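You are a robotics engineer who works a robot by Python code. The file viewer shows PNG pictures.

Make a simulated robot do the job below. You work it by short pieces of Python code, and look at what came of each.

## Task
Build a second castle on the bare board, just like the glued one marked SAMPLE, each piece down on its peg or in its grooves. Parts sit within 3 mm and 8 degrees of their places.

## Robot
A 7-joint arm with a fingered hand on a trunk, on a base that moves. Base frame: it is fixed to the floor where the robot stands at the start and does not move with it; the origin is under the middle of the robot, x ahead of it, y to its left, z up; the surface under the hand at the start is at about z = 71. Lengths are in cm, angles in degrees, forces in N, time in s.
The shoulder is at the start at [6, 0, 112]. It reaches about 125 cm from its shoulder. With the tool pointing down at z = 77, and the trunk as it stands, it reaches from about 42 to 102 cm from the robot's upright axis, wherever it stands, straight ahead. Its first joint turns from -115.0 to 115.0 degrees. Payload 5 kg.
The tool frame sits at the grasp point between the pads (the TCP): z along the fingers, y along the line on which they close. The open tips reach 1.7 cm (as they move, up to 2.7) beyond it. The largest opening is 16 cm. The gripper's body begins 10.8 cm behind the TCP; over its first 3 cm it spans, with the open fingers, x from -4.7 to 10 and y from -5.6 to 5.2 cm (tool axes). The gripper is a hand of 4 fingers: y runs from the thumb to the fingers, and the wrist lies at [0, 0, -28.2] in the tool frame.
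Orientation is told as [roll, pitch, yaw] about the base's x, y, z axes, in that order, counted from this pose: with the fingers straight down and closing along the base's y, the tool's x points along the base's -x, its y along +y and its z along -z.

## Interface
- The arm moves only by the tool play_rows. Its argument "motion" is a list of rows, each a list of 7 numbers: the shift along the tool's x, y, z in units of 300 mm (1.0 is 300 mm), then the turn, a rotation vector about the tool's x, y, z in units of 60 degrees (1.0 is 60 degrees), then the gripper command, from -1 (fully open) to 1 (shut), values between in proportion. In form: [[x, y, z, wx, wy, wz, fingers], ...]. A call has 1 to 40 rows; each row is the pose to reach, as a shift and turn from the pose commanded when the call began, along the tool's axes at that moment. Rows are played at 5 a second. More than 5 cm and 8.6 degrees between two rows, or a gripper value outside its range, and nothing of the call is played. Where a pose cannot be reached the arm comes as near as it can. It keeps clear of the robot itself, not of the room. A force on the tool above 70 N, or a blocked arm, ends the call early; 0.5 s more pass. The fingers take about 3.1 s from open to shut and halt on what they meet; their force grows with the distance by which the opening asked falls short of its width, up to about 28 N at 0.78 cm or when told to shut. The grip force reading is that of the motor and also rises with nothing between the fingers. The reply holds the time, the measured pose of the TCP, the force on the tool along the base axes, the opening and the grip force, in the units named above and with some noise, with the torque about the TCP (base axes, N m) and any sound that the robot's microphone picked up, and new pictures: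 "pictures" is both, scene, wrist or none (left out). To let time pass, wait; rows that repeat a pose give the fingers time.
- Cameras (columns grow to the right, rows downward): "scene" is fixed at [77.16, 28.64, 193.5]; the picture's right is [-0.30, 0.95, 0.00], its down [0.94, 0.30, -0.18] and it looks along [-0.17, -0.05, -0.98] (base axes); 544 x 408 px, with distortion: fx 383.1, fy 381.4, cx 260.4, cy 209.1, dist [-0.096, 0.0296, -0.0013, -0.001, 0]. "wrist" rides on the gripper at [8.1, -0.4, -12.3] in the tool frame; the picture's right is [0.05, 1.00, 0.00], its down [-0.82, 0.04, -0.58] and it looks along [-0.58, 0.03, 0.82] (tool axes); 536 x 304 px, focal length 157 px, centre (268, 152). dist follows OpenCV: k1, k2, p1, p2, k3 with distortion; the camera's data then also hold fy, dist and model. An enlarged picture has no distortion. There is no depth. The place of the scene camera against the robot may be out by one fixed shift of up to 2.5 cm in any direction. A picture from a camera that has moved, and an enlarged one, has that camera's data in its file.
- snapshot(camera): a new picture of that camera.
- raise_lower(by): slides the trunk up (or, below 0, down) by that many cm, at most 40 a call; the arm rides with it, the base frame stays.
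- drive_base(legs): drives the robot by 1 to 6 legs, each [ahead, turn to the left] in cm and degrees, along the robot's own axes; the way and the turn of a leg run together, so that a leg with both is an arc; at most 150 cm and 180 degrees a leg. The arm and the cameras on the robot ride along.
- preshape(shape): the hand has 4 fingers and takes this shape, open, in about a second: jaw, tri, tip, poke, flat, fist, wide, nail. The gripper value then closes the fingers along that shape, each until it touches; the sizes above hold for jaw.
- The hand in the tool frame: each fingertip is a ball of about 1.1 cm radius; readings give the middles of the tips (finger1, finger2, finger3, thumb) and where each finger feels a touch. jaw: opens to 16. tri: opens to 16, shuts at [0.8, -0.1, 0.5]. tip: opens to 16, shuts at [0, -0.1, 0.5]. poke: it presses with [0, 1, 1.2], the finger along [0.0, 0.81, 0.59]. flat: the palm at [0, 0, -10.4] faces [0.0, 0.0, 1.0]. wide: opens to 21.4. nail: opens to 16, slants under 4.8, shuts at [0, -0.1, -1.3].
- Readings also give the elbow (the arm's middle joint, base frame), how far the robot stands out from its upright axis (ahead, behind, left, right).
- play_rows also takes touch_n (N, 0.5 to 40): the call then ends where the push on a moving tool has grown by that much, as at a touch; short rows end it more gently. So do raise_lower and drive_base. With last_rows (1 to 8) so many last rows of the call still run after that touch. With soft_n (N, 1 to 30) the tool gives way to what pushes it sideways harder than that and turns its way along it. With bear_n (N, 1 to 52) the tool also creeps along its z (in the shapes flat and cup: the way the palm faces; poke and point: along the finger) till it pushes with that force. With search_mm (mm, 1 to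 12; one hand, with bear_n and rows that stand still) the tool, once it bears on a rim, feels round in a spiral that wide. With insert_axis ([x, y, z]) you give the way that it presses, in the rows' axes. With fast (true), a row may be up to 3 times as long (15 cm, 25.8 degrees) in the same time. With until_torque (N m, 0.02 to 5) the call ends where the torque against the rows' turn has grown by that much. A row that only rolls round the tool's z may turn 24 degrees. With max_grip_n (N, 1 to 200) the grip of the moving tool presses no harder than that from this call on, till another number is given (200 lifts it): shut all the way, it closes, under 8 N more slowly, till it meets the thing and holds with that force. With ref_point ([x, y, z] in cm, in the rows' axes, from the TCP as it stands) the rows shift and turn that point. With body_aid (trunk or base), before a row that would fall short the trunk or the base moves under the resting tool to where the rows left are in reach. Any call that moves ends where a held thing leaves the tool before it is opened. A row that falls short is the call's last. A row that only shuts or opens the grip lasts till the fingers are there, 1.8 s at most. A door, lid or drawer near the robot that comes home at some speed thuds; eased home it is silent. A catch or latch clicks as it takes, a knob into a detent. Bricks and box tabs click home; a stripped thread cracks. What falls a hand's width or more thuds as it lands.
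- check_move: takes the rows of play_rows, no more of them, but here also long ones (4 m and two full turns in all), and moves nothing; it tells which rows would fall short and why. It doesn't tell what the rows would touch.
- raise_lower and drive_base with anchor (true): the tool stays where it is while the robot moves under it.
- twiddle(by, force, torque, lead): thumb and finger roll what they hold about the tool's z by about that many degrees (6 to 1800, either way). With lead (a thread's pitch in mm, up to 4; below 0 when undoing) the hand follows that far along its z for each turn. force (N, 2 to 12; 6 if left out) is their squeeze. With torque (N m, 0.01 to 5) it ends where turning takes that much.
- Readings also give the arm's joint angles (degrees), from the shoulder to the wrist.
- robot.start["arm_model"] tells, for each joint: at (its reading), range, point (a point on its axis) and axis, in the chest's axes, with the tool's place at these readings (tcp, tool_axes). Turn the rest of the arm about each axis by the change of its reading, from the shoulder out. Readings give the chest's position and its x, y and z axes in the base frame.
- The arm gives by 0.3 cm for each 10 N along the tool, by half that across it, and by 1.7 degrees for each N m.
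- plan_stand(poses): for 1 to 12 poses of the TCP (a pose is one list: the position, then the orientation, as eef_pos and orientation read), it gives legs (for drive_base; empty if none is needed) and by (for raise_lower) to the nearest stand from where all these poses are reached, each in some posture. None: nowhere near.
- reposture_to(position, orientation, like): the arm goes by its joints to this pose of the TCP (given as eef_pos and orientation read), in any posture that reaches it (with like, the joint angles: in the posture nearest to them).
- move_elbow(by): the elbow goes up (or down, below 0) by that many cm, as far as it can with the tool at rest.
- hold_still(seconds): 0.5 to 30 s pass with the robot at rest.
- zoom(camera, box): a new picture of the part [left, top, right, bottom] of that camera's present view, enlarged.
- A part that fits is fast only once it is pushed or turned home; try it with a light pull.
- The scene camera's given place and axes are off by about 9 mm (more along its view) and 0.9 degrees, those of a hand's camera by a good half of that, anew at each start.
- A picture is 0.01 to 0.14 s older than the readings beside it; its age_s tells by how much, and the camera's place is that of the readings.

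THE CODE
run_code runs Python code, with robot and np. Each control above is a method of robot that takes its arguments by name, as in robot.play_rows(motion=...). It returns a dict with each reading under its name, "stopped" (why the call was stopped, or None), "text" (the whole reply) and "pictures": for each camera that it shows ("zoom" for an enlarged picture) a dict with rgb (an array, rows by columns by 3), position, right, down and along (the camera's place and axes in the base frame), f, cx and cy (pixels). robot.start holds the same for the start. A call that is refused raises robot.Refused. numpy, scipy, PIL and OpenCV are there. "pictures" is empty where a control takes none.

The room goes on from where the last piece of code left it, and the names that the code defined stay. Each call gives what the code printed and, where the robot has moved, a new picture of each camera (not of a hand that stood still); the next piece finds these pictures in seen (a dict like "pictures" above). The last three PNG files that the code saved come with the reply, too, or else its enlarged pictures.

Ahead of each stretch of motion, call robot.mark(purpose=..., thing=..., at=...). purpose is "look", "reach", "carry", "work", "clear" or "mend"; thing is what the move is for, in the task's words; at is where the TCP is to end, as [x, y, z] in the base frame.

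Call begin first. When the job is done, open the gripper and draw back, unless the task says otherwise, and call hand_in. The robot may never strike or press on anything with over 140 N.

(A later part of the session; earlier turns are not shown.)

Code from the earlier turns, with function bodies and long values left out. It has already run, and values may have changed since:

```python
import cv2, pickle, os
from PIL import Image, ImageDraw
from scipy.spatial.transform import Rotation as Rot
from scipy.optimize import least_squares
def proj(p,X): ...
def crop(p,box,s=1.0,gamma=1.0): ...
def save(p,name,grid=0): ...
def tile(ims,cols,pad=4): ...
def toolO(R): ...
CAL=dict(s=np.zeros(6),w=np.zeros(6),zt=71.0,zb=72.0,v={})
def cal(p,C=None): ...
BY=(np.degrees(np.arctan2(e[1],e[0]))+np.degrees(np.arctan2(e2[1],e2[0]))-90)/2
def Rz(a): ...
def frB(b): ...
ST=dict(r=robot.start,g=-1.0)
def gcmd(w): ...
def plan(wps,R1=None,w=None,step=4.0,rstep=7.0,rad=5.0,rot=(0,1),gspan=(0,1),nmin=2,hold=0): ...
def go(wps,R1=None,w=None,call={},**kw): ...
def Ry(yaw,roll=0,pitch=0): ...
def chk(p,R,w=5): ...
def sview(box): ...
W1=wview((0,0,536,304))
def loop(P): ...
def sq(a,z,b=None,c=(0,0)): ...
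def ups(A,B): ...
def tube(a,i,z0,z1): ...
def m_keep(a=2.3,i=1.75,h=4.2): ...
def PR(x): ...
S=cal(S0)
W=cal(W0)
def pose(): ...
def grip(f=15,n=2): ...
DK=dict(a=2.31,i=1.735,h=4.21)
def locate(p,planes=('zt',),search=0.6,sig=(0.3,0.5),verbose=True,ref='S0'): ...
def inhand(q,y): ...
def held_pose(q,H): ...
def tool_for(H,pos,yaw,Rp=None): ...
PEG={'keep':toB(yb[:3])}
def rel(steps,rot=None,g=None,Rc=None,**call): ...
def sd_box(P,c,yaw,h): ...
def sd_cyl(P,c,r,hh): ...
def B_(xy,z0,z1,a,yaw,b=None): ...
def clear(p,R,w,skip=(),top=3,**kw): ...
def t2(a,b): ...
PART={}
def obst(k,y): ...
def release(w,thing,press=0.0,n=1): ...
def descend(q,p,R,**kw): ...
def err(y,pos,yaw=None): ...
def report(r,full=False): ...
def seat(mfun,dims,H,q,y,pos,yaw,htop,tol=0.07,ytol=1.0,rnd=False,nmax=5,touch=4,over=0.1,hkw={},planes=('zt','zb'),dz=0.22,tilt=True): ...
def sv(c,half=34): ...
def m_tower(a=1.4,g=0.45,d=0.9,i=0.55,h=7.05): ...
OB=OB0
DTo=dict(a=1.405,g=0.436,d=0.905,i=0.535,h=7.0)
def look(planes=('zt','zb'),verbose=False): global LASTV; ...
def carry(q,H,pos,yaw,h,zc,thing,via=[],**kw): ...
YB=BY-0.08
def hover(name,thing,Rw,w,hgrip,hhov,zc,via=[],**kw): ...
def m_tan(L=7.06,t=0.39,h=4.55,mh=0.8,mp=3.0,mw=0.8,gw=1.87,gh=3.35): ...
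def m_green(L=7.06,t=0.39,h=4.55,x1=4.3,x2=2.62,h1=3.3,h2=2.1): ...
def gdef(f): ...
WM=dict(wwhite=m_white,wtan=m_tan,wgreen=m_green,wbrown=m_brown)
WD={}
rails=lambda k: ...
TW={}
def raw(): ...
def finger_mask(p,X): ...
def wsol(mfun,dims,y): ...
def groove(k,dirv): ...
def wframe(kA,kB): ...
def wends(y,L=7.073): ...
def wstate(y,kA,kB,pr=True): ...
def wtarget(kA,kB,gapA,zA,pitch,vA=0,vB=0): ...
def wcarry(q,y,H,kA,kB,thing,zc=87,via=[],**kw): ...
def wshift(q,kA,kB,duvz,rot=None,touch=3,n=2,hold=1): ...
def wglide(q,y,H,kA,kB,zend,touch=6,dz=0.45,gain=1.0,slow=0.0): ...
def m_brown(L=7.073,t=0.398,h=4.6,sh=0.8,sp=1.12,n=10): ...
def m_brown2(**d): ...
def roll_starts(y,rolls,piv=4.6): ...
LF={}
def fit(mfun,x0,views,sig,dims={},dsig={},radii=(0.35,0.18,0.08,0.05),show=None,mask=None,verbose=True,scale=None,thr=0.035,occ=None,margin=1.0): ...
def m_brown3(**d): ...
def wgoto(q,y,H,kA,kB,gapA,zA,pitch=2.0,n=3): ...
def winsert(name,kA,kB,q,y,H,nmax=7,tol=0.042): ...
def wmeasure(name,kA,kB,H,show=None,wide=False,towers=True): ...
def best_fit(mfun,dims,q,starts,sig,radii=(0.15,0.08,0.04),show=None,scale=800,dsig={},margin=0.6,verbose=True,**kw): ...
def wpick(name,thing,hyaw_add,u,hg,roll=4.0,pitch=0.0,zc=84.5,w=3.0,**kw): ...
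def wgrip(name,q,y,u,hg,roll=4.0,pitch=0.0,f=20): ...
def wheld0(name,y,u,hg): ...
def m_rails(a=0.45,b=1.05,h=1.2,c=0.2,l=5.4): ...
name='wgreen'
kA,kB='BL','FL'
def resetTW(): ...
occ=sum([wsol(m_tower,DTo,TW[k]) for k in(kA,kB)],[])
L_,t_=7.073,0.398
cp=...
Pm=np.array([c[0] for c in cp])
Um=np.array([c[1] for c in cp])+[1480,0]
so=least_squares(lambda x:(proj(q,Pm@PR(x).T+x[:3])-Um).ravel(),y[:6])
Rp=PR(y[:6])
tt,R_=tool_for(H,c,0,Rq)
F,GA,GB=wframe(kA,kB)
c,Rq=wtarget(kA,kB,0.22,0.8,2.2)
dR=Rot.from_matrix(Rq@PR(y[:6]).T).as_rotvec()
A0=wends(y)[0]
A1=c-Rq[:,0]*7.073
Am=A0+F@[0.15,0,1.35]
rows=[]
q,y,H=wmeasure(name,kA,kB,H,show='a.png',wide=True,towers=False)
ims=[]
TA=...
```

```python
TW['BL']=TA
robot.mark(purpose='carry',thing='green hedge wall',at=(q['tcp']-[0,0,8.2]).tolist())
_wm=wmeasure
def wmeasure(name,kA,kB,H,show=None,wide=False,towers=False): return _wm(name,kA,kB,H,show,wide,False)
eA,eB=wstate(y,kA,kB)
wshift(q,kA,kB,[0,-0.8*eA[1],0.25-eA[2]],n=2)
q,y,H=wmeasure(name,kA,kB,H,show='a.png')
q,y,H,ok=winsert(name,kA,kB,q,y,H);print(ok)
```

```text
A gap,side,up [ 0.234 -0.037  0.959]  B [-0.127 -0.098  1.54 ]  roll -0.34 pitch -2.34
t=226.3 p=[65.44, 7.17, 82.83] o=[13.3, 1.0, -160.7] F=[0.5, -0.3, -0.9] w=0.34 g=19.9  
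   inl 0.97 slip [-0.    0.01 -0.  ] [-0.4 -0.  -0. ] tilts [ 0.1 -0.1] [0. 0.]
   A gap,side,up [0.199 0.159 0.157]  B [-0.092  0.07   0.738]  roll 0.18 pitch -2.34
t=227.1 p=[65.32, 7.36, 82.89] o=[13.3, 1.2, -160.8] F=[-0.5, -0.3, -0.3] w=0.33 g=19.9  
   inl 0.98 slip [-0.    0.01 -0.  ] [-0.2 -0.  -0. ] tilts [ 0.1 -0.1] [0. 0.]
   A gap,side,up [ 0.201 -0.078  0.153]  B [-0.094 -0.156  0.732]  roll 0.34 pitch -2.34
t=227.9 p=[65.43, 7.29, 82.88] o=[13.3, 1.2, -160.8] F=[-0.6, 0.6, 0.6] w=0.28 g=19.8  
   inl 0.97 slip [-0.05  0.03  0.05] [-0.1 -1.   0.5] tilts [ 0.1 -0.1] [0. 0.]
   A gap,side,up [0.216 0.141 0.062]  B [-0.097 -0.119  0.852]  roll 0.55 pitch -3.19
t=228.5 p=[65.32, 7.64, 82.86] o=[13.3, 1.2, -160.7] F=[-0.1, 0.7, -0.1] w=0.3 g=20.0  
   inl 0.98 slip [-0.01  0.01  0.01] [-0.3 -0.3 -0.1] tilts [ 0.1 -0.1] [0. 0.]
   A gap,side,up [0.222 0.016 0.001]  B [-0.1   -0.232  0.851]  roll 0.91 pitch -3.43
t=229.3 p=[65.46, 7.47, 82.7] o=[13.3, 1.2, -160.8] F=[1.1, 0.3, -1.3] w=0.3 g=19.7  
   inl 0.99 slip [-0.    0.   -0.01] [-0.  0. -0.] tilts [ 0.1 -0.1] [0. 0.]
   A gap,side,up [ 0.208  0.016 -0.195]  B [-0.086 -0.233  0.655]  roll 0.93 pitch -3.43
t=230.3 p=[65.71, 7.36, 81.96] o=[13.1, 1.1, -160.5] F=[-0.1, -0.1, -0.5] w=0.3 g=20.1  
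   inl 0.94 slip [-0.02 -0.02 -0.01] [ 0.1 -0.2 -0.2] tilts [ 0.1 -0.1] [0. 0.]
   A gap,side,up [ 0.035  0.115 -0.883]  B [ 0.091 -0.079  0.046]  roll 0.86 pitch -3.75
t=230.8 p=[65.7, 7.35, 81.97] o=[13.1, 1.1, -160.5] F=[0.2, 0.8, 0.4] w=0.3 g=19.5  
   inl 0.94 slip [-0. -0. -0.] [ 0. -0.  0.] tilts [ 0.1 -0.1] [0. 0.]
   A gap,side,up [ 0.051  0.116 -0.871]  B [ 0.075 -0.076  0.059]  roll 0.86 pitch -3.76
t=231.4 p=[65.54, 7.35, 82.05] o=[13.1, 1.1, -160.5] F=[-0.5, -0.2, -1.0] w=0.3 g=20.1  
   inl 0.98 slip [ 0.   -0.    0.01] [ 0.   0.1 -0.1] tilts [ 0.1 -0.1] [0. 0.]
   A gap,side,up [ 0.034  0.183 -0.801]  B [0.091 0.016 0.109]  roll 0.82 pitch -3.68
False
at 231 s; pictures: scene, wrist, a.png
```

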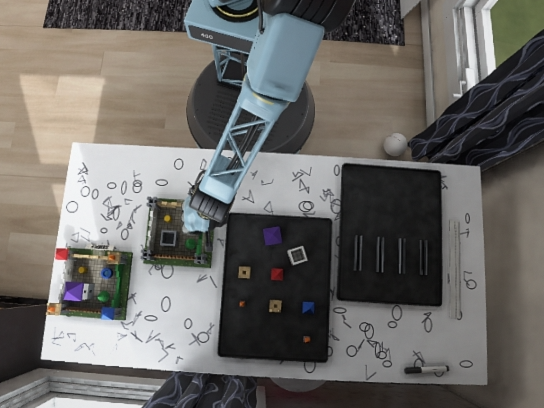

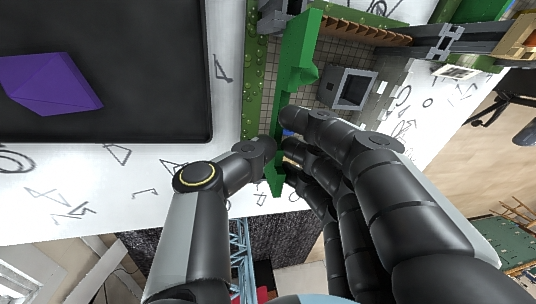

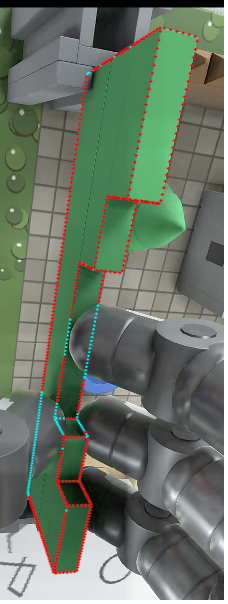

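```python
q,y,H,ok=winsert(name,kA,kB,q,y,H,nmax=3);print(ok)
Rp=PR(y[:6]);print(np.array([(q['tcp']+q['R']@t-y[:3])@Rp for t in np.array(ST['r']['fingertips'])]))
```

```text
t=232.2 p=[65.58, 7.32, 81.62] o=[13.1, 1.1, -160.5] F=[-0.4, -0.3, -1.0] w=0.32 g=20.1  
   inl 0.96 slip [-0.  0. -0.] [-0.1 -0.1  0. ] tilts [ 0.1 -0.1] [0. 0.]
   A gap,side,up [ 0.087  0.22  -1.314]  B [ 0.039  0.036 -0.387]  roll 0.95 pitch -3.75
True
[[-0.459  0.314  2.872]
 [ 2.434  1.217  2.765]
 [ 5.33   1.263  2.349]
 [ 2.681 -1.368  2.458]]
at 232 s; pictures: scene, wrist, a.png
```

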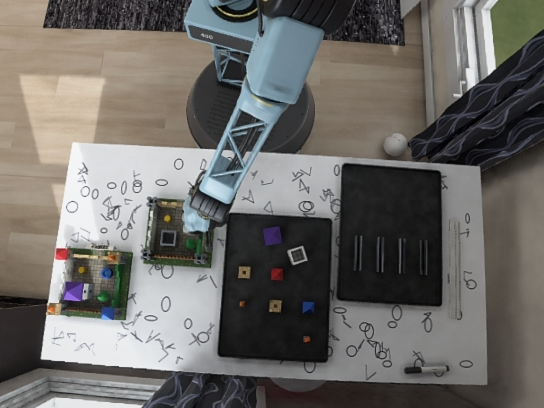

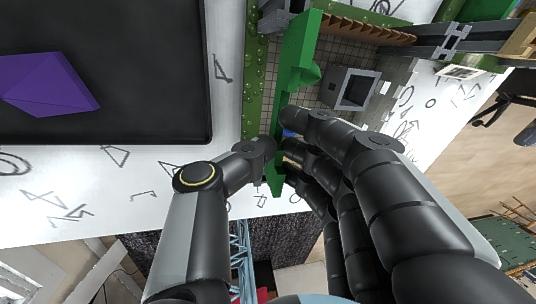

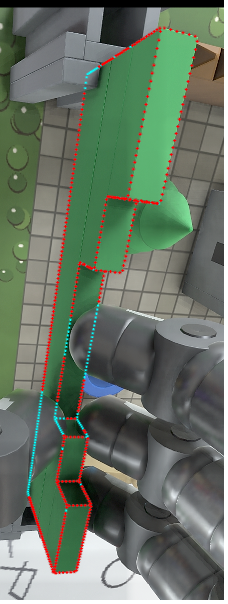

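```python
c,Rq=wtarget(kA,kB,0.05,-7.0,0);tt,R_=tool_for(H,c,0,Rq);print(toolO(R_),clear(tt,R_,0.3,(),shape='jaw',top=4),clear(tt,R_,1.7,(),shape='jaw',top=4))
wglide(q,y,H,kA,kB,2.6,gain=0.95,touch=5,dz=0.4)
q,y,H=wmeasure(name,kA,kB,H,show='a.png',wide=True)
```

```text
[  12.69     4.833 -159.959] [(0.11, 'twFL'), (0.7, 'well'), (0.92, 'gate'), (1.01, 'tree')] [(0.36, 'twFL'), (0.37, 'well'), (0.89, 'tree'), (0.95, 'gate')]
t=234.4 p=[65.49, 7.23, 78.05] o=[12.8, 4.5, -159.7] F=[0.2, 0.2, -0.8] w=0.24 g=19.9  
   inl 0.97 slip [-0.01  0.05  0.02] [-1.  -0.2  0.2] tilts [ 0.1 -0.1] [0. 0.]
   A gap,side,up [-0.024  0.121 -4.331]  B [ 0.119  0.09  -4.244]  roll 1.13 pitch -0.34
at 234 s; pictures: scene, wrist, a.png
```

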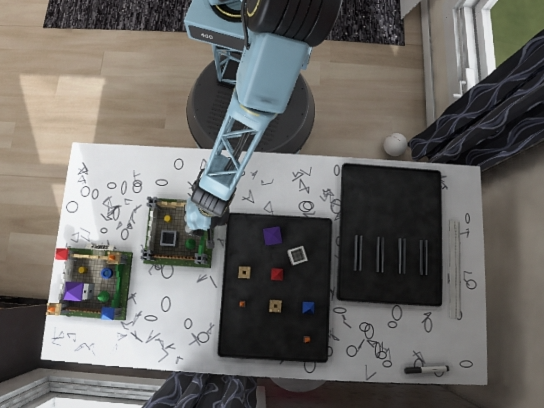

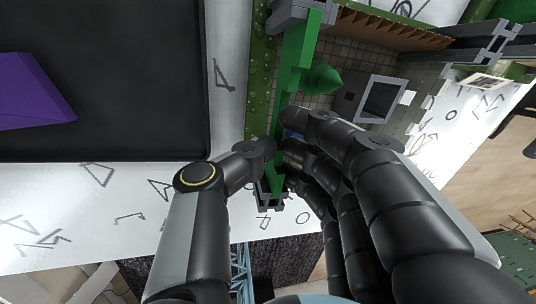

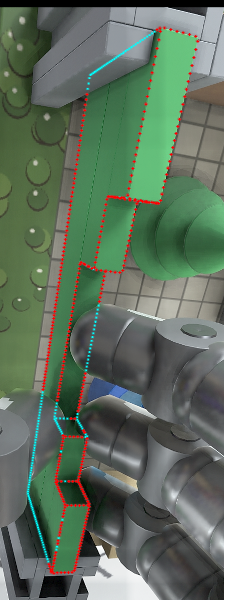

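```python
wglide(q,y,H,kA,kB,-0.15,gain=0.8,slow=0.6,touch=5)
q,y,H=wmeasure(name,kA,kB,H,show='a.png',wide=True);print(y[2]-CAL['zb'])
OB['hedge']=obst('wgreen',np.r_[frB([0,7.98,0]),YB])
# plan the remaining parts
def m_roof(a=1.71,sk=0.85,h=4.05):
    return dict(solids=[np.array(sq(a,0)+sq(a,sk)+[(0,0,h)])],edges=loop(sq(a,0))+loop(sq(a,sk))+ups(sq(a,0),sq(a,sk))+ups(sq(a,sk),[(0,0,h)]*4))
def m_plat(a=1.71,h=1.2,m=0.7,mh=0.6,i=0.53):
    So=tube(a,i,0,h);E=loop(sq(a,0))+loop(sq(i,h))+ups(sq(a,0),sq(a,h+mh))
    for sx in(-1,1):
        for sy in(-1,1):
            c=(sx*(a-m/2),sy*(a-m/2));So.append(np.array(sq(m/2,h,None,c)+sq(m/2,h+mh,None,c)));E+=loop(sq(m/2,h+mh,None,c))
    for k in range(4): E.append((Rz(90*k)@[a,-a+m,h],Rz(90*k)@[a,a-m,h]))
    return dict(solids=So,edges=E)
def m_spire(a=0.7,sk=1.75,h=3.05): return m_roof(a,sk,h)
W1c=cal(W1);DM={};MF={}
for k,mf,dm,ds,vs in(('white',m_keep,dict(a=2.31,i=1.735,h=3.85),dict(a=.03,i=.03,h=.1),[S,W]),('purple',m_roof,dict(a=2.6,sk=.85,h=4.45),dict(a=.05,sk=.1,h=.1),[S,W]),('blue',m_roof,gdef(m_roof),dict(a=.05,sk=.1,h=.1),[S,W,W1c]),('red',m_roof,gdef(m_roof),dict(a=.05,sk=.1,h=.1),[S,W]),('pl2',m_plat,gdef(m_plat),dict(a=.05,h=.1,m=.05,mh=.1,i=.03),[S,W,W1c]),('pl1',m_plat,gdef(m_plat),dict(a=.05,h=.1,m=.05,mh=.1,i=.03),[S,W]),('sp2',m_spire,gdef(m_spire),dict(a=.03,sk=.1,h=.1),[S,W,W1c]),('sp1',m_spire,gdef(m_spire),dict(a=.03,sk=.1,h=.1),[S,W,W1c])):
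    print(k,end=' ');yy=fit(mf,PART[k],vs,[.1,.1,.1,1.5,.5,.5],dims=dm,dsig=ds,radii=(0.15,0.08,0.04),show={'pl2':'b.png','sp2':'c.png'}.get(k),scale=300,margin=0.6)
    MF[k]=mf;DM[k]={**dm,**dict(zip(ds,yy[6:]))};PART[k]=yy[:4].copy()
```

```text
t=237.2 p=[65.51, 7.32, 75.33] o=[11.9, 5.2, -159.8] F=[0.0, -0.2, 1.4] w=0.24 g=20.3 STOP stopped in row 11: the force on the tool changed by as much as was ask 
   inl 0.96 slip [-0.02  0.02  0.01] [-0.4 -0.4 -0. ] tilts [ 0.1 -0.1] [0. 0.]
   A gap,side,up [ 0.053  0.078 -6.993]  B [ 0.042  0.013 -6.962]  roll 0.52 pitch -0.11
0.02367216628313429
white fit [66.117 37.071 72.405 34.55   0.024  0.236] {'a': 2.318, 'i': 1.736, 'h': 3.732} n 703 inl 0.89 score 445
purple fit [62.38  28.094 72.398 25.969  0.781  0.489] {'a': 2.621, 'sk': 0.823, 'h': 4.402} n 864 inl 0.81 score 438
blue fit [80.14  44.929 72.38  14.115  0.118  0.04 ] {'a': 1.705, 'sk': 0.887, 'h': 4.178} n 873 inl 0.77 score 501
red fit [73.3   32.899 72.389 14.029  0.541  0.528] {'a': 1.718, 'sk': 0.83, 'h': 4.113} n 559 inl 0.84 score 302
pl2 fit [82.552 35.203 72.356 13.993  0.102  0.021] {'a': 1.707, 'h': 1.19, 'm': 0.701, 'mh': 0.58, 'i': 0.535} n 734 inl 0.88 score 513
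pl1 fit [75.729 23.166 72.364 13.859 -0.033  0.041] {'a': 1.711, 'h': 1.166, 'm': 0.701, 'mh': 0.59, 'i': 0.531} n 502 inl 0.93 score 329
sp2 fit [89.391 47.232 72.36  13.693 -0.06  -0.024] {'a': 0.644, 'sk': 1.746, 'h': 3.106} n 394 inl 0.81 score 229
sp1 fit [84.978 25.462 72.182 13.999  0.079  0.335] {'a': 0.643, 'sk': 1.92, 'h': 3.221} n 385 inl 0.75 score 207
at 237 s; pictures: scene, wrist, a.png, b.png, c.png
```

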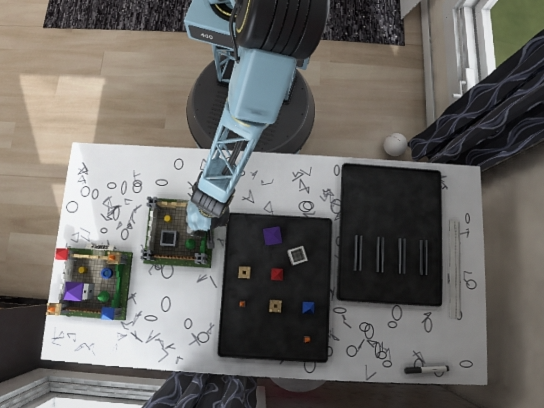

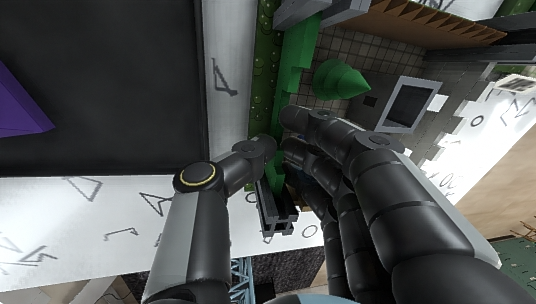

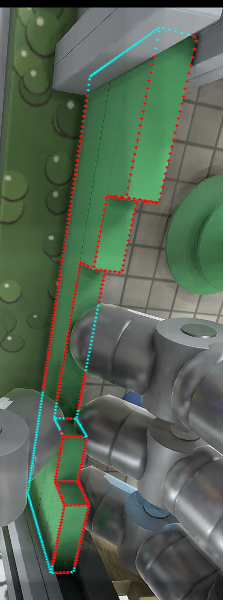

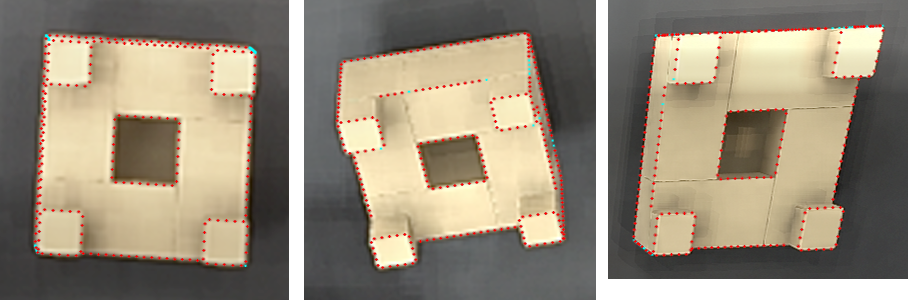

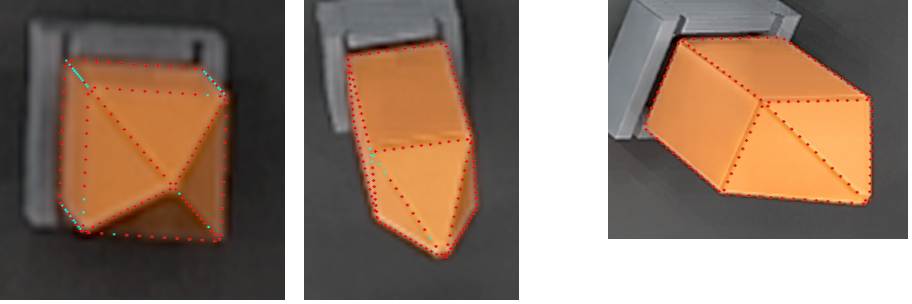

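```python
DM['white'].update(h=3.75);DM['red']=DM['blue']=dict(a=1.71,sk=0.85,h=4.15);DM['purple'].update(sk=0.85);DM['pl1']=DM['pl2']=dict(a=1.708,h=1.19,m=0.7,mh=0.585,i=0.535);DM['sp1']=DM['sp2']=dict(a=0.644,sk=1.75,h=3.1)
for k in DM: PART[k][2]=72.37;OB[k]=obst(k,PART[k])
DEST=dict(white=PEG['keep']*[1,1,0]+[0,0,4.2],purple=PEG['keep']*[1,1,0]+[0,0,7.95],red=PEG['FR']+[0,0,7],blue=PEG['BL']+[0,0,7],pl1=PEG['FL']+[0,0,7],pl2=PEG['BR']+[0,0,7],sp1=PEG['FL']+[0,0,8.19],sp2=PEG['BR']+[0,0,8.19])
HG=dict(white=3.25,purple=1.02,red=1.02,blue=1.02,pl1=1.2,pl2=1.2,sp1=1.85,sp2=1.85)
OBs=dict(OB)
for k in('white','purple','pl1','pl2','red','blue','sp1','sp2'):
    w=2*DM[k]['a'];print(k,'pick:',end=' ')
    for a in np.round(PART[k][3]+np.array([-180,-90,0,90])):
        print(a,min(clear(PART[k][:3]+[0,0,HG[k]],Ry(a,2),ww,(k,))[0] for ww in(w-0.4,w+1.7)),end='; ')
    del OB[k];print('\n    place:',end=' ')
    for a in(-166,-76,14,104):
        print(a,min(clear(frB(DEST[k]+[0,0,HG[k]]),Ry(a,2),ww,())[0] for ww in(w-0.4,w+1.4)),end='; ')
    OB['p_'+k]=obst(k,np.r_[frB(DEST[k]),YB]);print()
OB=OBs
save(np.zeros((8,8,3),np.uint8),'a.png')
```

```text
white pick: -145.0 (0.03, 'red'); -55.0 (2.27, 'purple'); 35.0 (1.71, 'red'); 125.0 (-0.54, 'purple'); 
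    place: -166 (0.74, 'tree'); -76 (0.83, 'pal'); 14 (0.16, 'twBL'); 104 (0.13, 'twFR'); 
purple pick: -154.0 (1.78, 'rim1'); -64.0 (0.02, 'red'); 26.0 (0.56, 'rim1'); 116.0 (0.69, 'rim1'); 
    place: -166 (0.15, 'p_white'); -76 (0.15, 'p_white'); 14 (0.15, 'p_white'); 104 (0.15, 'p_white'); 
pl1 pick: -166.0 (-1.87, 'twBL'); -76.0 (1.07, 'sp1'); 14.0 (0.2, 'red'); 104.0 (1.9, 'rim1'); 
    place: -166 (0.23, 'twFL'); -76 (0.23, 'twFL'); 14 (0.23, 'twFL'); 104 (0.23, 'twFL'); 
pl2 pick: -166.0 (1.1, 'sp1'); -76.0 (1.81, 'red'); 14.0 (0.19, 'blue'); 104.0 (0.2, 'red'); 
    place: -166 (-2.17, 'sample'); -76 (0.23, 'twBR'); 14 (-0.13, 'p_purple'); 104 (-0.12, 'p_purple'); 
red pick: -166.0 (3.33, 'rim1'); -76.0 (4.2, 'blue'); 14.0 (3.39, 'rim1'); 104.0 (5.17, 'rim1'); 
    place: -166 (0.16, 'twFR'); -76 (-1.14, 'p_purple'); 14 (0.16, 'twFR'); 104 (0.16, 'twFR'); 
blue pick: -166.0 (0.79, 'rim1'); -76.0 (1.06, 'sp2'); 14.0 (-0.33, 'rim2'); 104.0 (1.89, 'sp2'); 
    place: -166 (-1.11, 'p_purple'); -76 (0.16, 'twBL'); 14 (0.16, 'twBL'); 104 (0.16, 'twBL'); 
sp1 pick: -166.0 (2.0, 'rim1'); -76.0 (2.21, 'rim1'); 14.0 (2.03, 'rim1'); 104.0 (2.17, 'rim1'); 
    place: -166 (-0.45, 'p_pl1'); -76 (-0.45, 'p_pl1'); 14 (-0.45, 'p_pl1'); 104 (-0.45, 'p_pl1'); 
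sp2 pick: -166.0 (2.08, 'rim1'); -76.0 (2.03, 'rim1'); 14.0 (2.04, 'rim1'); 104.0 (2.07, 'rim1'); 
    place: -166 (-2.1, 'sample'); -76 (-0.45, 'p_pl2'); 14 (-0.45, 'p_pl2'); 104 (-0.45, 'p_pl2');
at 237 s; pictures: a.png
```

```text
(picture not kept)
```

```python
release(1.8,'green hedge wall')
k='white';b=PART[k].copy();b[3]-=90;Rw=Ry(b[3],1.5);p0=pose()[0]
robot.mark(purpose='reach',thing='white upper keep',at=[b[0],b[1],b[2]+HG[k]])
go([(p0[0],p0[1]+0.1,84.5),(b[0],b[1],83.5),(b[0],b[1],80.5)],Rw,w=9,rot=(0.2,0.95),gspan=(0.25,1.0),rad=2.5,step=3.2)
report(robot.preshape(shape='tip'));ST['g']=-1.0
def findpart(k,b,q,show='b.png',occ=None,sig=(.2,.2,.1,1.5,.3,.3)):
    Rb=Rz(b[3]);b=np.r_[b[:4],0,0]
    y=best_fit(MF[k],DM[k],q,[b+np.r_[Rb@[du,dv,0.05],0,0,0] for du in(-0.2,0,0.2) for dv in(-0.2,0,0.2)],sig,radii=(0.15,0.08,0.04),show=show,scale=300,margin=1.0,occ=occ);print(y[:4]-b[:4]);return y
q=raw();y=findpart(k,b,q)
for kk in('FR','FL','BL','BR'):
    s=sv(frB(PEG[kk])+[0,0,4]);TW[kk]=fit(m_tower,np.r_[frB(PEG[kk]),YB],[s],[.05,.05,.005,2,.5,.5],dims=DTo,radii=(0.12,0.06,0.04),verbose=False);print(kk,LF['inl']);err(TW[kk],frB(PEG[kk]),YB)
Sb=cal(sview([135,190,230,280]));save(crop(Sb,[0,0,Sb['rgb'].shape[1],Sb['rgb'].shape[0]],1.1,0.8),'c.png')
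```

```text
t=238.6 p=[65.51, 7.32, 75.29] o=[12.0, 5.1, -159.8] F=[-0.14, -0.09, 0.44] w=1.88 g=0.0  
t=243.9 p=[66.16, 36.96, 80.47] o=[1.5, 0.1, -55.7] F=[-0.1, -0.8, -0.2] w=8.92 g=0.1  
t=244.8 p=[66.17, 36.97, 80.49] o=[1.5, 0.1, -55.7] F=[0.1, -0.7, -0.1] w=15.95 g=0.1  
fit [ 66.111  36.98   72.404 -55.529  -0.07    0.198] {} n 346 inl 0.97 score 232
[-0.006 -0.091  0.034 -0.079]
FR 0.6334841628959276
   err(board axes) [-0.068 -0.03  -0.   ] yaw 0.43 tilt [-0.04  0.2 ]
FL 0.819371727748691
   err(board axes) [-0.034 -0.026 -0.   ] yaw -1.47 tilt [-0.08  0.02]
BL 0.8587896253602305
   err(board axes) [ 0.003 -0.04  -0.   ] yaw 1.60 tilt [-0.05 -0.08]
BR 0.7280898876404495
   err(board axes) [ 0.01  -0.025 -0.   ] yaw 1.00 tilt [ 0.02 -0.03]
at 245 s; pictures: scene, wrist, b.png, c.png
```

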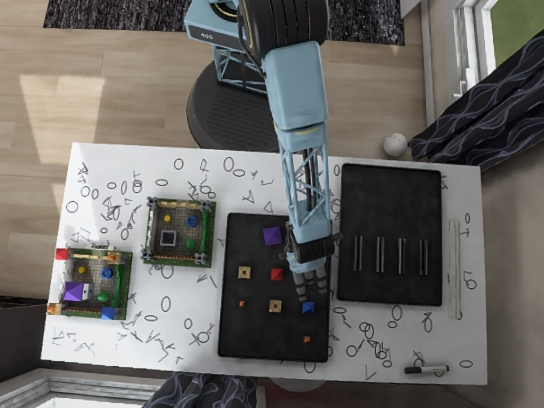

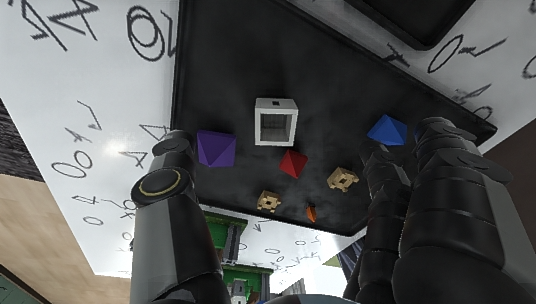

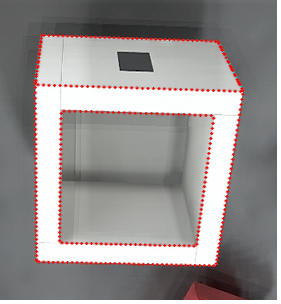

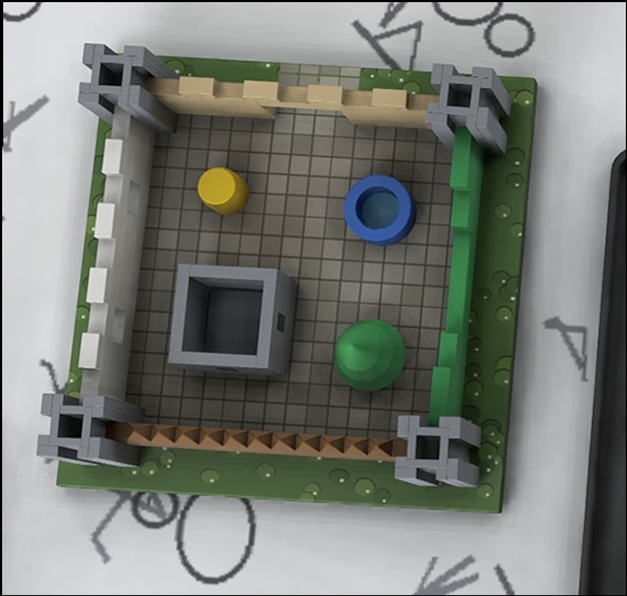

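```python
s=sv(frB(PEG['keep'])+[0,0,3]);KL=fit(m_keep,np.r_[frB(PEG['keep']*[1,1,0]),YB],[s],[.1,.1,.005,2,.05,.05],dims=DK,radii=(0.12,0.06,0.04));err(KL,frB(PEG['keep']),YB)
def pick2(k,q,y,Rw,w=None,f=15,yoff=0.03,hg=None,show='a.png',check=False):
    hg=hg or HG[k];pw=y[:3]+[0,0,hg]+Rw@[0,yoff,0]-(Rw@[0,0,0.5])*[1,1,0]
    descend(q,pw,Rw,w=w,gspan=(0,0.75),hold=1)
    if check:
        q=raw();y=findpart(k,y,q,show=None);Rp=PR(y[:6])
        e=(y[:3]+[0,0,hg]+Rw@[0,yoff,0]-(Rw@[0,0,0.5])*[1,1,0])-q['tcp'];print('   before closing',(e@Rp).round(2))
        if np.abs(e).max()>0.09:
            a=2*DM[k]['a'];rel([e*0.85,e*0.85],g=[gcmd(a+1.3),gcmd(a+0.9)],Rc=q['R'])
    grip(f)
    q=raw();Rb=Rz(y[3])
    y=best_fit(MF[k],DM[k],q,[y[:6]+np.r_[Rb@[du,dv,0],0,0,0] for du in(-0.2,0,0.2) for dv in(-0.25,0,0.25)],(.3,.3,.15,3,4,4),show=show,scale=300,margin=1.3)
    H=inhand(q,y);print('in hand',H[0],'tool at upright',toolO(H[1].T),ST['r'].get('touch'))
    return q,y,H
def track(k,q,H,show='c.png',occ=None,verbose=True):
    y0=held_pose(q,H);st=[y0+[0,0,dz,0,0,0] for dz in(0,-0.2,0.15)]
    y=best_fit(MF[k],DM[k],q,st,(.15,.15,.15,2,3,3),radii=(0.15,0.08,0.04),show=show,scale=330,margin=1.8,occ=occ,verbose=verbose)
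    H2=inhand(q,y);print('   slip',(H2[0]-H[0]).round(2),Rot.from_matrix(H2[1]@H[1].T).as_rotvec(degrees=True).round(1));return y,H2
q,y,H=pick2(k,q,y,Ry(y[3],1.5),w=6.6)
assert LF['inl']>0.8 and ST['r']['width']>3.8
del OB[k]
pos=KL[:3]+[0,0,4.21];yaw=KL[3]-90
carry(q,H,pos,yaw,1.7,85.5,'white upper keep',rad=2.5,hold=1,step=3.5)
q=look();y,H=track(k,q,H);err(y,pos,yaw);
```

```text
fit [72.855 -1.788 72.232 14.196  0.018  0.021] {} n 384 inl 0.79 score 230
   err(board axes) [ 0.029 -0.032  0.003] yaw 0.27 tilt [0.02 0.02]
t=247.3 p=[66.46, 37.16, 75.76] o=[1.6, 0.1, -55.2] F=[-0.5, 0.2, -1.0] w=6.65 g=0.1  
t=249.4 p=[66.46, 37.17, 75.73] o=[1.6, 0.1, -55.2] F=[-0.11, 0.12, 0.13] w=4.11 g=15.0  
fit [ 66.089  37.007  72.489 -55.462  -0.242   0.239] {} n 357 inl 0.99 score 230
in hand [-0.062 -0.259  3.194] tool at upright [ 1.714 -0.198  0.242] [None, [0.01, 2.13, 0.63], None, [0.01, -2.51, 0.41]]
t=253.5 p=[72.88, -1.83, 81.34] o=[1.7, -0.5, -75.6] F=[0.0, 0.3, 0.3] w=4.11 g=15.2  
fit [ 72.697  -1.997  78.013 -75.833  -0.005  -0.587] {} n 353 inl 0.99 score 233
   slip [-0.01  0.01  0.01] [ 0.1 -0.2 -0. ]
   err(board axes) [-0.204 -0.164  1.571] yaw -0.03 tilt [-0.   -0.59]
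at 254 s; pictures: scene, wrist, a.png, c.png
```

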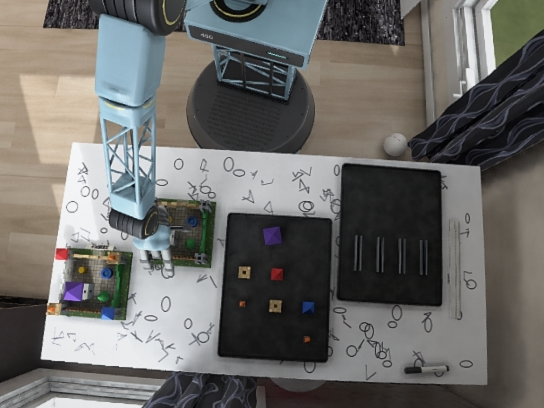

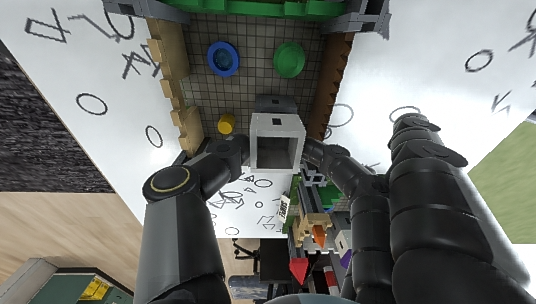

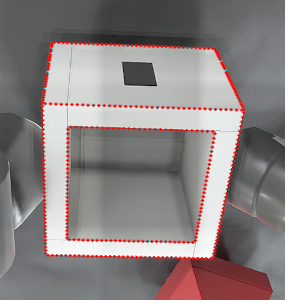

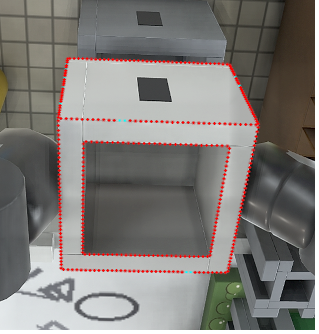

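```python
_=locate(LASTV,('zt','zb'))
q,y,H=seat(MF[k],DM[k],H,q,y,pos,yaw,0.82,tol=0.08,ytol=0.8,touch=4)
y,H=track(k,q,H);err(y,pos,yaw);
```

```text
locate [ 0.08   0.005  0.019 -0.069 -0.013 -0.04 ] sd [0.007 0.006 0.008 0.014 0.024 0.012] n [20, 8] med 0.009
t=254.3 p=[73.18, -1.72, 80.7] o=[1.6, 0.3, -75.6] F=[-0.7, -1.1, -0.7] w=4.11 g=14.9  
   err(board axes) [0.105 0.036 1.024] yaw -0.00 tilt [-0.09  0.12]
t=255.0 p=[73.12, -1.61, 80.65] o=[1.6, 0.3, -75.6] F=[0.2, -0.2, -0.9] w=4.11 g=15.2  
   err(board axes) [-0.006  0.062  0.977] yaw 0.01 tilt [-0.1   0.15]
t=257.0 p=[73.13, -1.61, 79.71] o=[1.7, 0.3, -75.6] F=[0.1, -0.9, 1.0] w=4.11 g=14.7 STOP stopped in row 7: the force on the tool changed by as much as was aske 
   err(board axes) [0.059 0.032 0.005] yaw 0.00 tilt [-0.06 -0.09]
fit [ 72.904  -1.743  76.448 -75.803  -0.066  -0.089] {} n 355 inl 0.97 score 241
   slip [ 0. -0. -0.] [ 0. -0. -0.]
   err(board axes) [0.058 0.032 0.005] yaw 0.00 tilt [-0.07 -0.09]
at 257 s; pictures: scene, wrist, c.png
```

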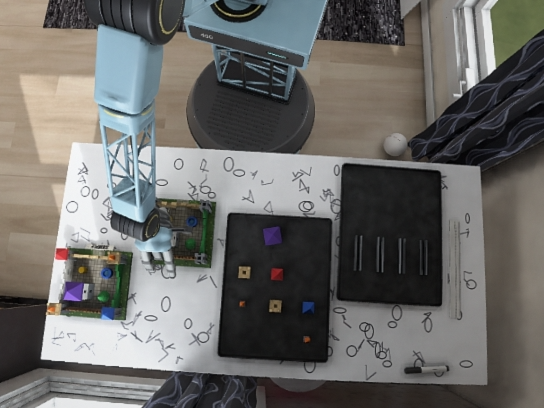

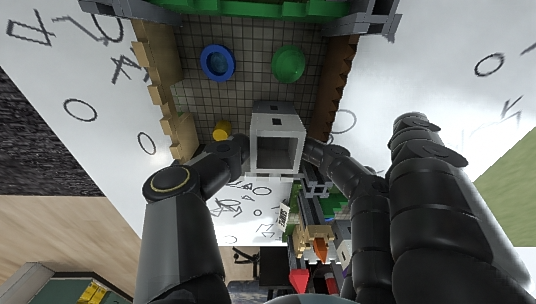

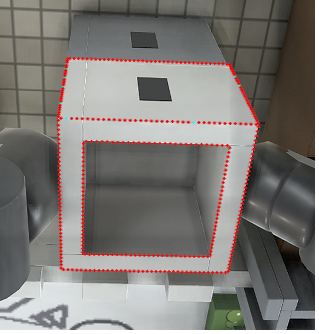

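```python
KU=y.copy();OB['p_white']=obst('white',np.r_[pos,YB])
release(6.1,'white upper keep')
k='purple';b=PART[k].copy();b[3]-=180;HG[k]=1.05
hover(k,'purple roof',Ry(b[3],1.6),7.0,HG[k],4.6,85,hold=1,rad=3,rot=(0.15,0.9))
q=raw();y=findpart(k,b,q)
s=sv(frB(PEG['keep'])+[0,0,6]);KU=fit(m_keep,KU,[s],[.1,.1,.02,2,.3,.3],dims=DM['white'],radii=(0.12,0.06,0.04));err(KU,pos,yaw);
```

```text
t=258.7 p=[73.15, -1.61, 79.68] o=[1.7, 0.3, -75.6] F=[0.06, 0.15, 0.24] w=6.13 g=0.1  
t=262.9 p=[62.66, 28.34, 76.99] o=[1.6, 0.1, -153.9] F=[-0.4, -0.2, -0.3] w=6.93 g=0.1  
fit [  62.241   28.106   72.477 -154.212   -0.747    0.072] {} n 382 inl 0.90 score 220
[-0.14   0.012  0.107 -0.181]
fit [ 72.877  -1.734  76.443 -75.834   0.037   0.03 ] {} n 381 inl 0.88 score 259
   err(board axes) [0.034 0.047 0.001] yaw -0.03 tilt [0.04 0.03]
at 263 s; pictures: scene, wrist, b.png
```

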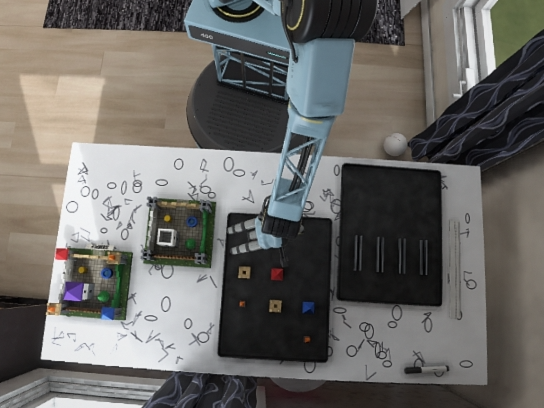

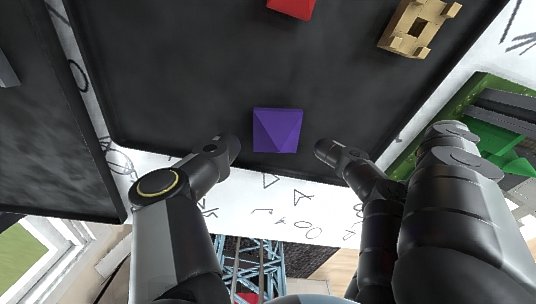

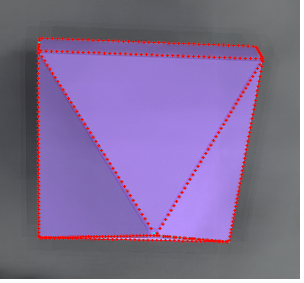

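```python
def pick2(k,q,y,Rw,w=None,f=15,yoff=0.08,hg=None,show='a.png',check=False):
    hg=hg or HG[k];tg=lambda y:y[:3]+[0,0,hg]+Rw@[0,yoff,0]-(Rw@[0,0,0.5])*[1,1,0]
    descend(q,tg(y)+[0,0,0.04],Rw,w=w,gspan=(0,0.75),hold=1,call=dict(touch_n=5) if hg<1.5 else {})
    if check:
        q=raw();y=findpart(k,y,q,show=None);Rp=PR(y[:6])
        e=tg(y)-q['tcp'];print('   before closing',(e@Rp).round(2))
        if np.abs(e).max()>0.1:
            a=2*DM[k]['a'];rel([e*0.85,e*0.85],g=[gcmd(a+1.3),gcmd(a+0.9)],Rc=q['R'])
    grip(f)
    q=raw();Rb=Rz(y[3])
    y=best_fit(MF[k],DM[k],q,[y[:6]+np.r_[Rb@[du,dv,0],0,0,0] for du in(-0.2,0,0.2) for dv in(-0.25,0,0.25)],(.3,.3,.15,3,4,4),show=show,scale=300,margin=1.3)
    H=inhand(q,y);print('in hand',H[0],'tool at upright',toolO(H[1].T),'touch on part',[None if t is None else ((np.array(t)-H[0])@H[1]).round(2).tolist() for t in ST['r'].get('touch',[])])
    return q,y,H
q,y,H=pick2(k,q,y,Ry(y[3],1.6),f=12,check=True)
```

```text
t=264.8 p=[62.43, 27.86, 73.48] o=[1.5, 0.0, -154.3] F=[-0.3, -0.3, -0.7] w=6.93 g=0.0  
fit [  62.345   27.937   72.338 -153.895    0.276    0.084] {} n 328 inl 0.88 score 199
[ 0.104 -0.169 -0.139  0.317]
   before closing [-0.05  0.02 -0.01]
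t=266.7 p=[62.42, 27.88, 73.52] o=[1.5, 0.0, -154.3] F=[0.14, -0.01, 0.17] w=4.68 g=12.1  
fit [  62.342   27.893   72.352 -154.027   -0.443    1.073] {} n 327 inl 0.83 score 176
in hand [ 0.019 -0.016  1.079] tool at upright [ 1.981 -1.042 -0.242] touch on part [None, [-0.01, 2.51, 0.51], None, [0.02, -2.67, 0.56]]
at 267 s; pictures: scene, wrist, a.png
```

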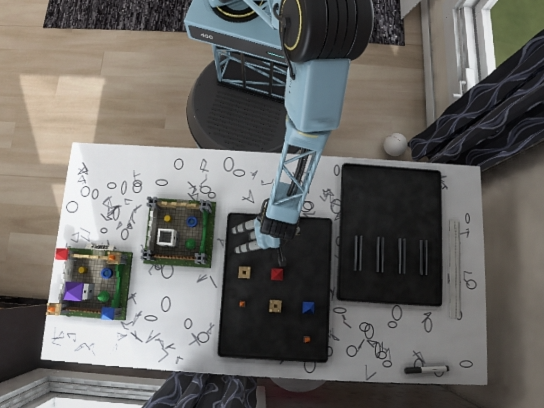

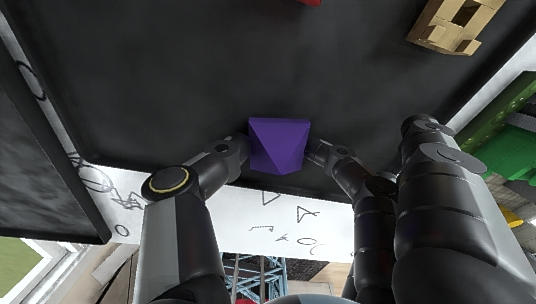

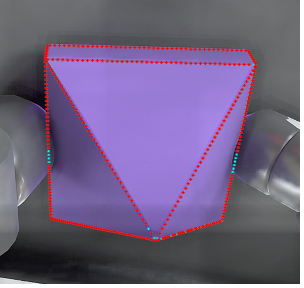

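```python
def relevel(k,q,y):
    yy=fit(MF[k],np.r_[y[:4],y[4],0],[q],(.2,.2,.1,2,1,.05),dims=DM[k],dsig=dict(sk=.05,h=.1),radii=(0.1,0.06,0.04))
    DM[k]=dict(DM[k],sk=yy[6],h=yy[7]);return yy[:6]
y=relevel(k,q,y);H=inhand(q,y);print(H[0],toolO(H[1].T))
del OB[k]
pos=KU[:3]+[0,0,3.75];yaw=KU[3]-90
tt,R_=tool_for(H,pos,yaw);print(clear(tt,R_,6.6,('p_white',)))
carry(q,H,pos,yaw,1.7,85,'purple roof',rad=3,hold=1,step=2.8)
q=look(verbose=True);y,H=track(k,q,H);err(y,pos,yaw);
```

```text
fit [  62.331   27.886   72.274 -153.951   -0.132    0.017] {'sk': 0.891, 'h': 4.553} n 327 inl 0.94 score 208
[ 0.006 -0.016  1.157] [ 1.666  0.013 -0.31 ]
[(1.56, 'tree'), (2.2, 'twBR'), (2.25, 'wwh')]
t=271.0 p=[72.75, -1.75, 83.1] o=[1.6, -0.2, -166.1] F=[0.1, -0.3, 0.1] w=4.68 g=11.9  
locate [-0.042  0.08  -0.018  0.091  0.069 -0.058] sd [0.009 0.008 0.011 0.029 0.042 0.014] n [16, 16] med 0.005
fit [  72.791   -1.779   81.944 -165.819    0.078   -0.363] {} n 331 inl 0.95 score 213
   slip [0.01 0.   0.01] [-0.  -0.1  0. ]
   err(board axes) [-0.094 -0.023  1.751] yaw 0.02 tilt [ 0.08 -0.36]
at 271 s; pictures: scene, wrist, c.png
```

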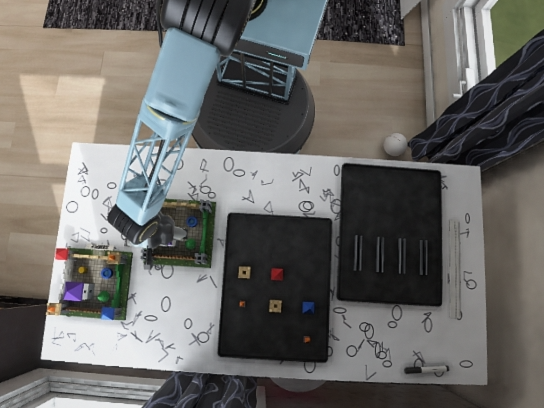

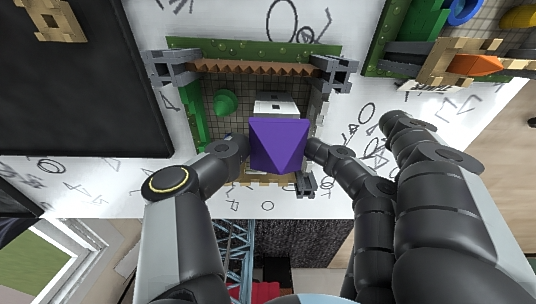

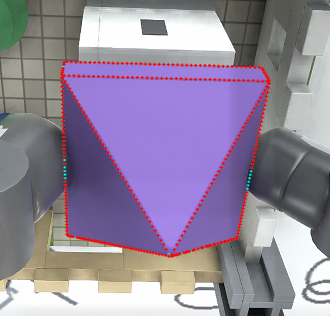

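```python
q,y,H=seat(MF[k],DM[k],H,q,y,pos,yaw,0.82,tol=0.08,ytol=0.8,touch=3,hkw=dict(radii=(0.1,0.06,0.04)))
y,H=track(k,q,H);err(y,pos,yaw);
```

```text
t=271.8 p=[72.86, -1.8, 82.39] o=[1.7, 0.3, -166.1] F=[-0.4, 0.5, -0.1] w=4.68 g=11.9  
   err(board axes) [-0.021 -0.016  1.11 ] yaw 0.02 tilt [0.09 0.06]
t=274.0 p=[72.96, -1.74, 81.4] o=[1.7, 0.3, -166.1] F=[-0.1, -1.4, 0.7] w=4.68 g=12.0 STOP stopped in row 8: the force on the tool changed by as much as was aske 
   err(board axes) [ 0.055 -0.002  0.016] yaw -0.15 tilt [ 0.   -0.38]
fit [  72.932   -1.722   80.211 -165.982   -0.004   -0.389] {} n 327 inl 0.97 score 213
   slip [ 0. -0. -0.] [ 0. -0. -0.]
   err(board axes) [ 0.057 -0.002  0.018] yaw -0.15 tilt [-0.   -0.39]
at 274 s; pictures: scene, wrist, c.png
```

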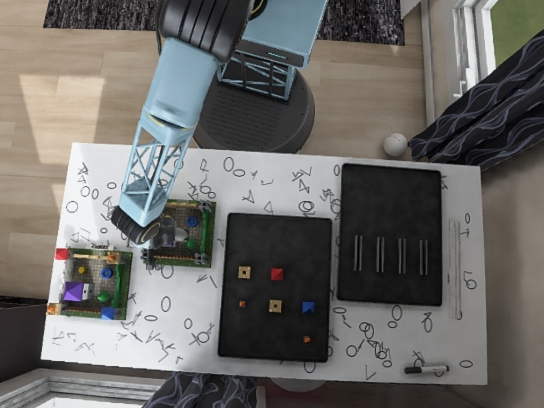

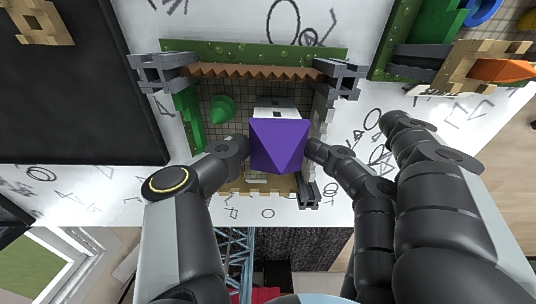

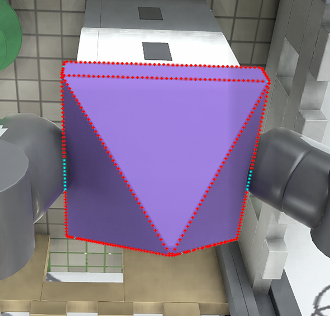

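```python
OB['p_purple']=obst('purple',np.r_[pos,YB])
for kk in list(OB):
    if kk.startswith('peg') or kk in('wellpeg','treepeg'): del OB[kk]
OB['sample']=[B_(frB([20.6,-25.6,0]),71,84.8,9.8,BY)]
SK=dict(skip=(),held=None,min=0.45)
_plan=plan
def plan(wps,R1=None,w=None,**kw):
    rows,g1=_plan(wps,R1,w,**kw);p0,Rc=pose();worst=(99,None,None);w0=max(ST['r']['width'],0.3);prev=np.zeros(7)
    for i,r in enumerate(rows):
        r=np.array(r)
        for s in(0.5,1):
            rr=prev+(r-prev)*s;p=p0+Rc@rr[:3]*30;R=Rc@Rot.from_rotvec(np.radians(rr[3:6]*60)).as_matrix();ww=w0 if r[6]>0.99 else 8*(1-r[6])
            c=clear(p,R,ww,SK['skip'],top=1)[0]
            if c[0]<worst[0]: worst=(c[0],c[1],i)
            if SK['held'] is not None:
                P=p+SK['held']@R.T
                for n,os_ in OB.items():
                    if n in SK['skip']: continue
                    dd=min((sd_box(P,*o[1:]) if o[0]=='b' else sd_cyl(P,*o[1:])).min() for o in os_)
                    if dd<worst[0]: worst=(round(float(dd),2),'held-'+n,i)
        prev=r
    print('   path clearance',worst,'of',len(rows))
    assert worst[0]>SK['min'],'path too close'
    return rows,g1
def heldpts(k,H):
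    a=DM[k]['a'];P=np.array([(x,y_,0) for x in(-a,0,a) for y_ in(-a,0,a)]+sq(0.5,-0.82));return H[0]+P@H[1].T
def fetch(k,thing,add,roll,zc,skip=(),lean=0,via=[],**kw):
    b=PART[k].copy();b[3]+=add;SK.update(skip=(k,)+tuple(skip),held=None)
    hover(k,thing,Ry(b[3],roll,lean),2*DM[k]['a']+1.7,HG[k],HG[k]+3.0,zc,via=via,**dict(dict(hold=1,rad=3,rot=(0.15,0.9)),**kw))
    q=raw();return q,findpart(k,b,q)
release(6.8,'purple roof')
k='pl1';HG.update(pl1=1.22,pl2=1.22,sp1=1.95,sp2=1.95,red=1.05,blue=1.05)
SK.update(skip=(k,),held=None,min=0.25)
q,y=fetch(k,'battlement platform',-90,2,88.5,via=[(75,16,88)],rad=2.5)
SK['min']=0.45
```

```text
t=275.7 p=[72.97, -1.73, 81.37] o=[1.7, 0.3, -166.1] F=[-0.26, 0.01, 0.43] w=6.74 g=0.0  
   path clearance (0.76, 'p_purple', 0) of 22
t=280.4 p=[75.95, 23.34, 76.78] o=[2.1, 0.0, -75.9] F=[0.4, 0.1, -0.3] w=5.14 g=0.0  
fit [ 75.827  23.07   72.361 -75.974   0.042  -0.081] {} n 224 inl 1.00 score 174
[ 0.098 -0.096 -0.009  0.167]
at 280 s; pictures: scene, wrist, b.png
```

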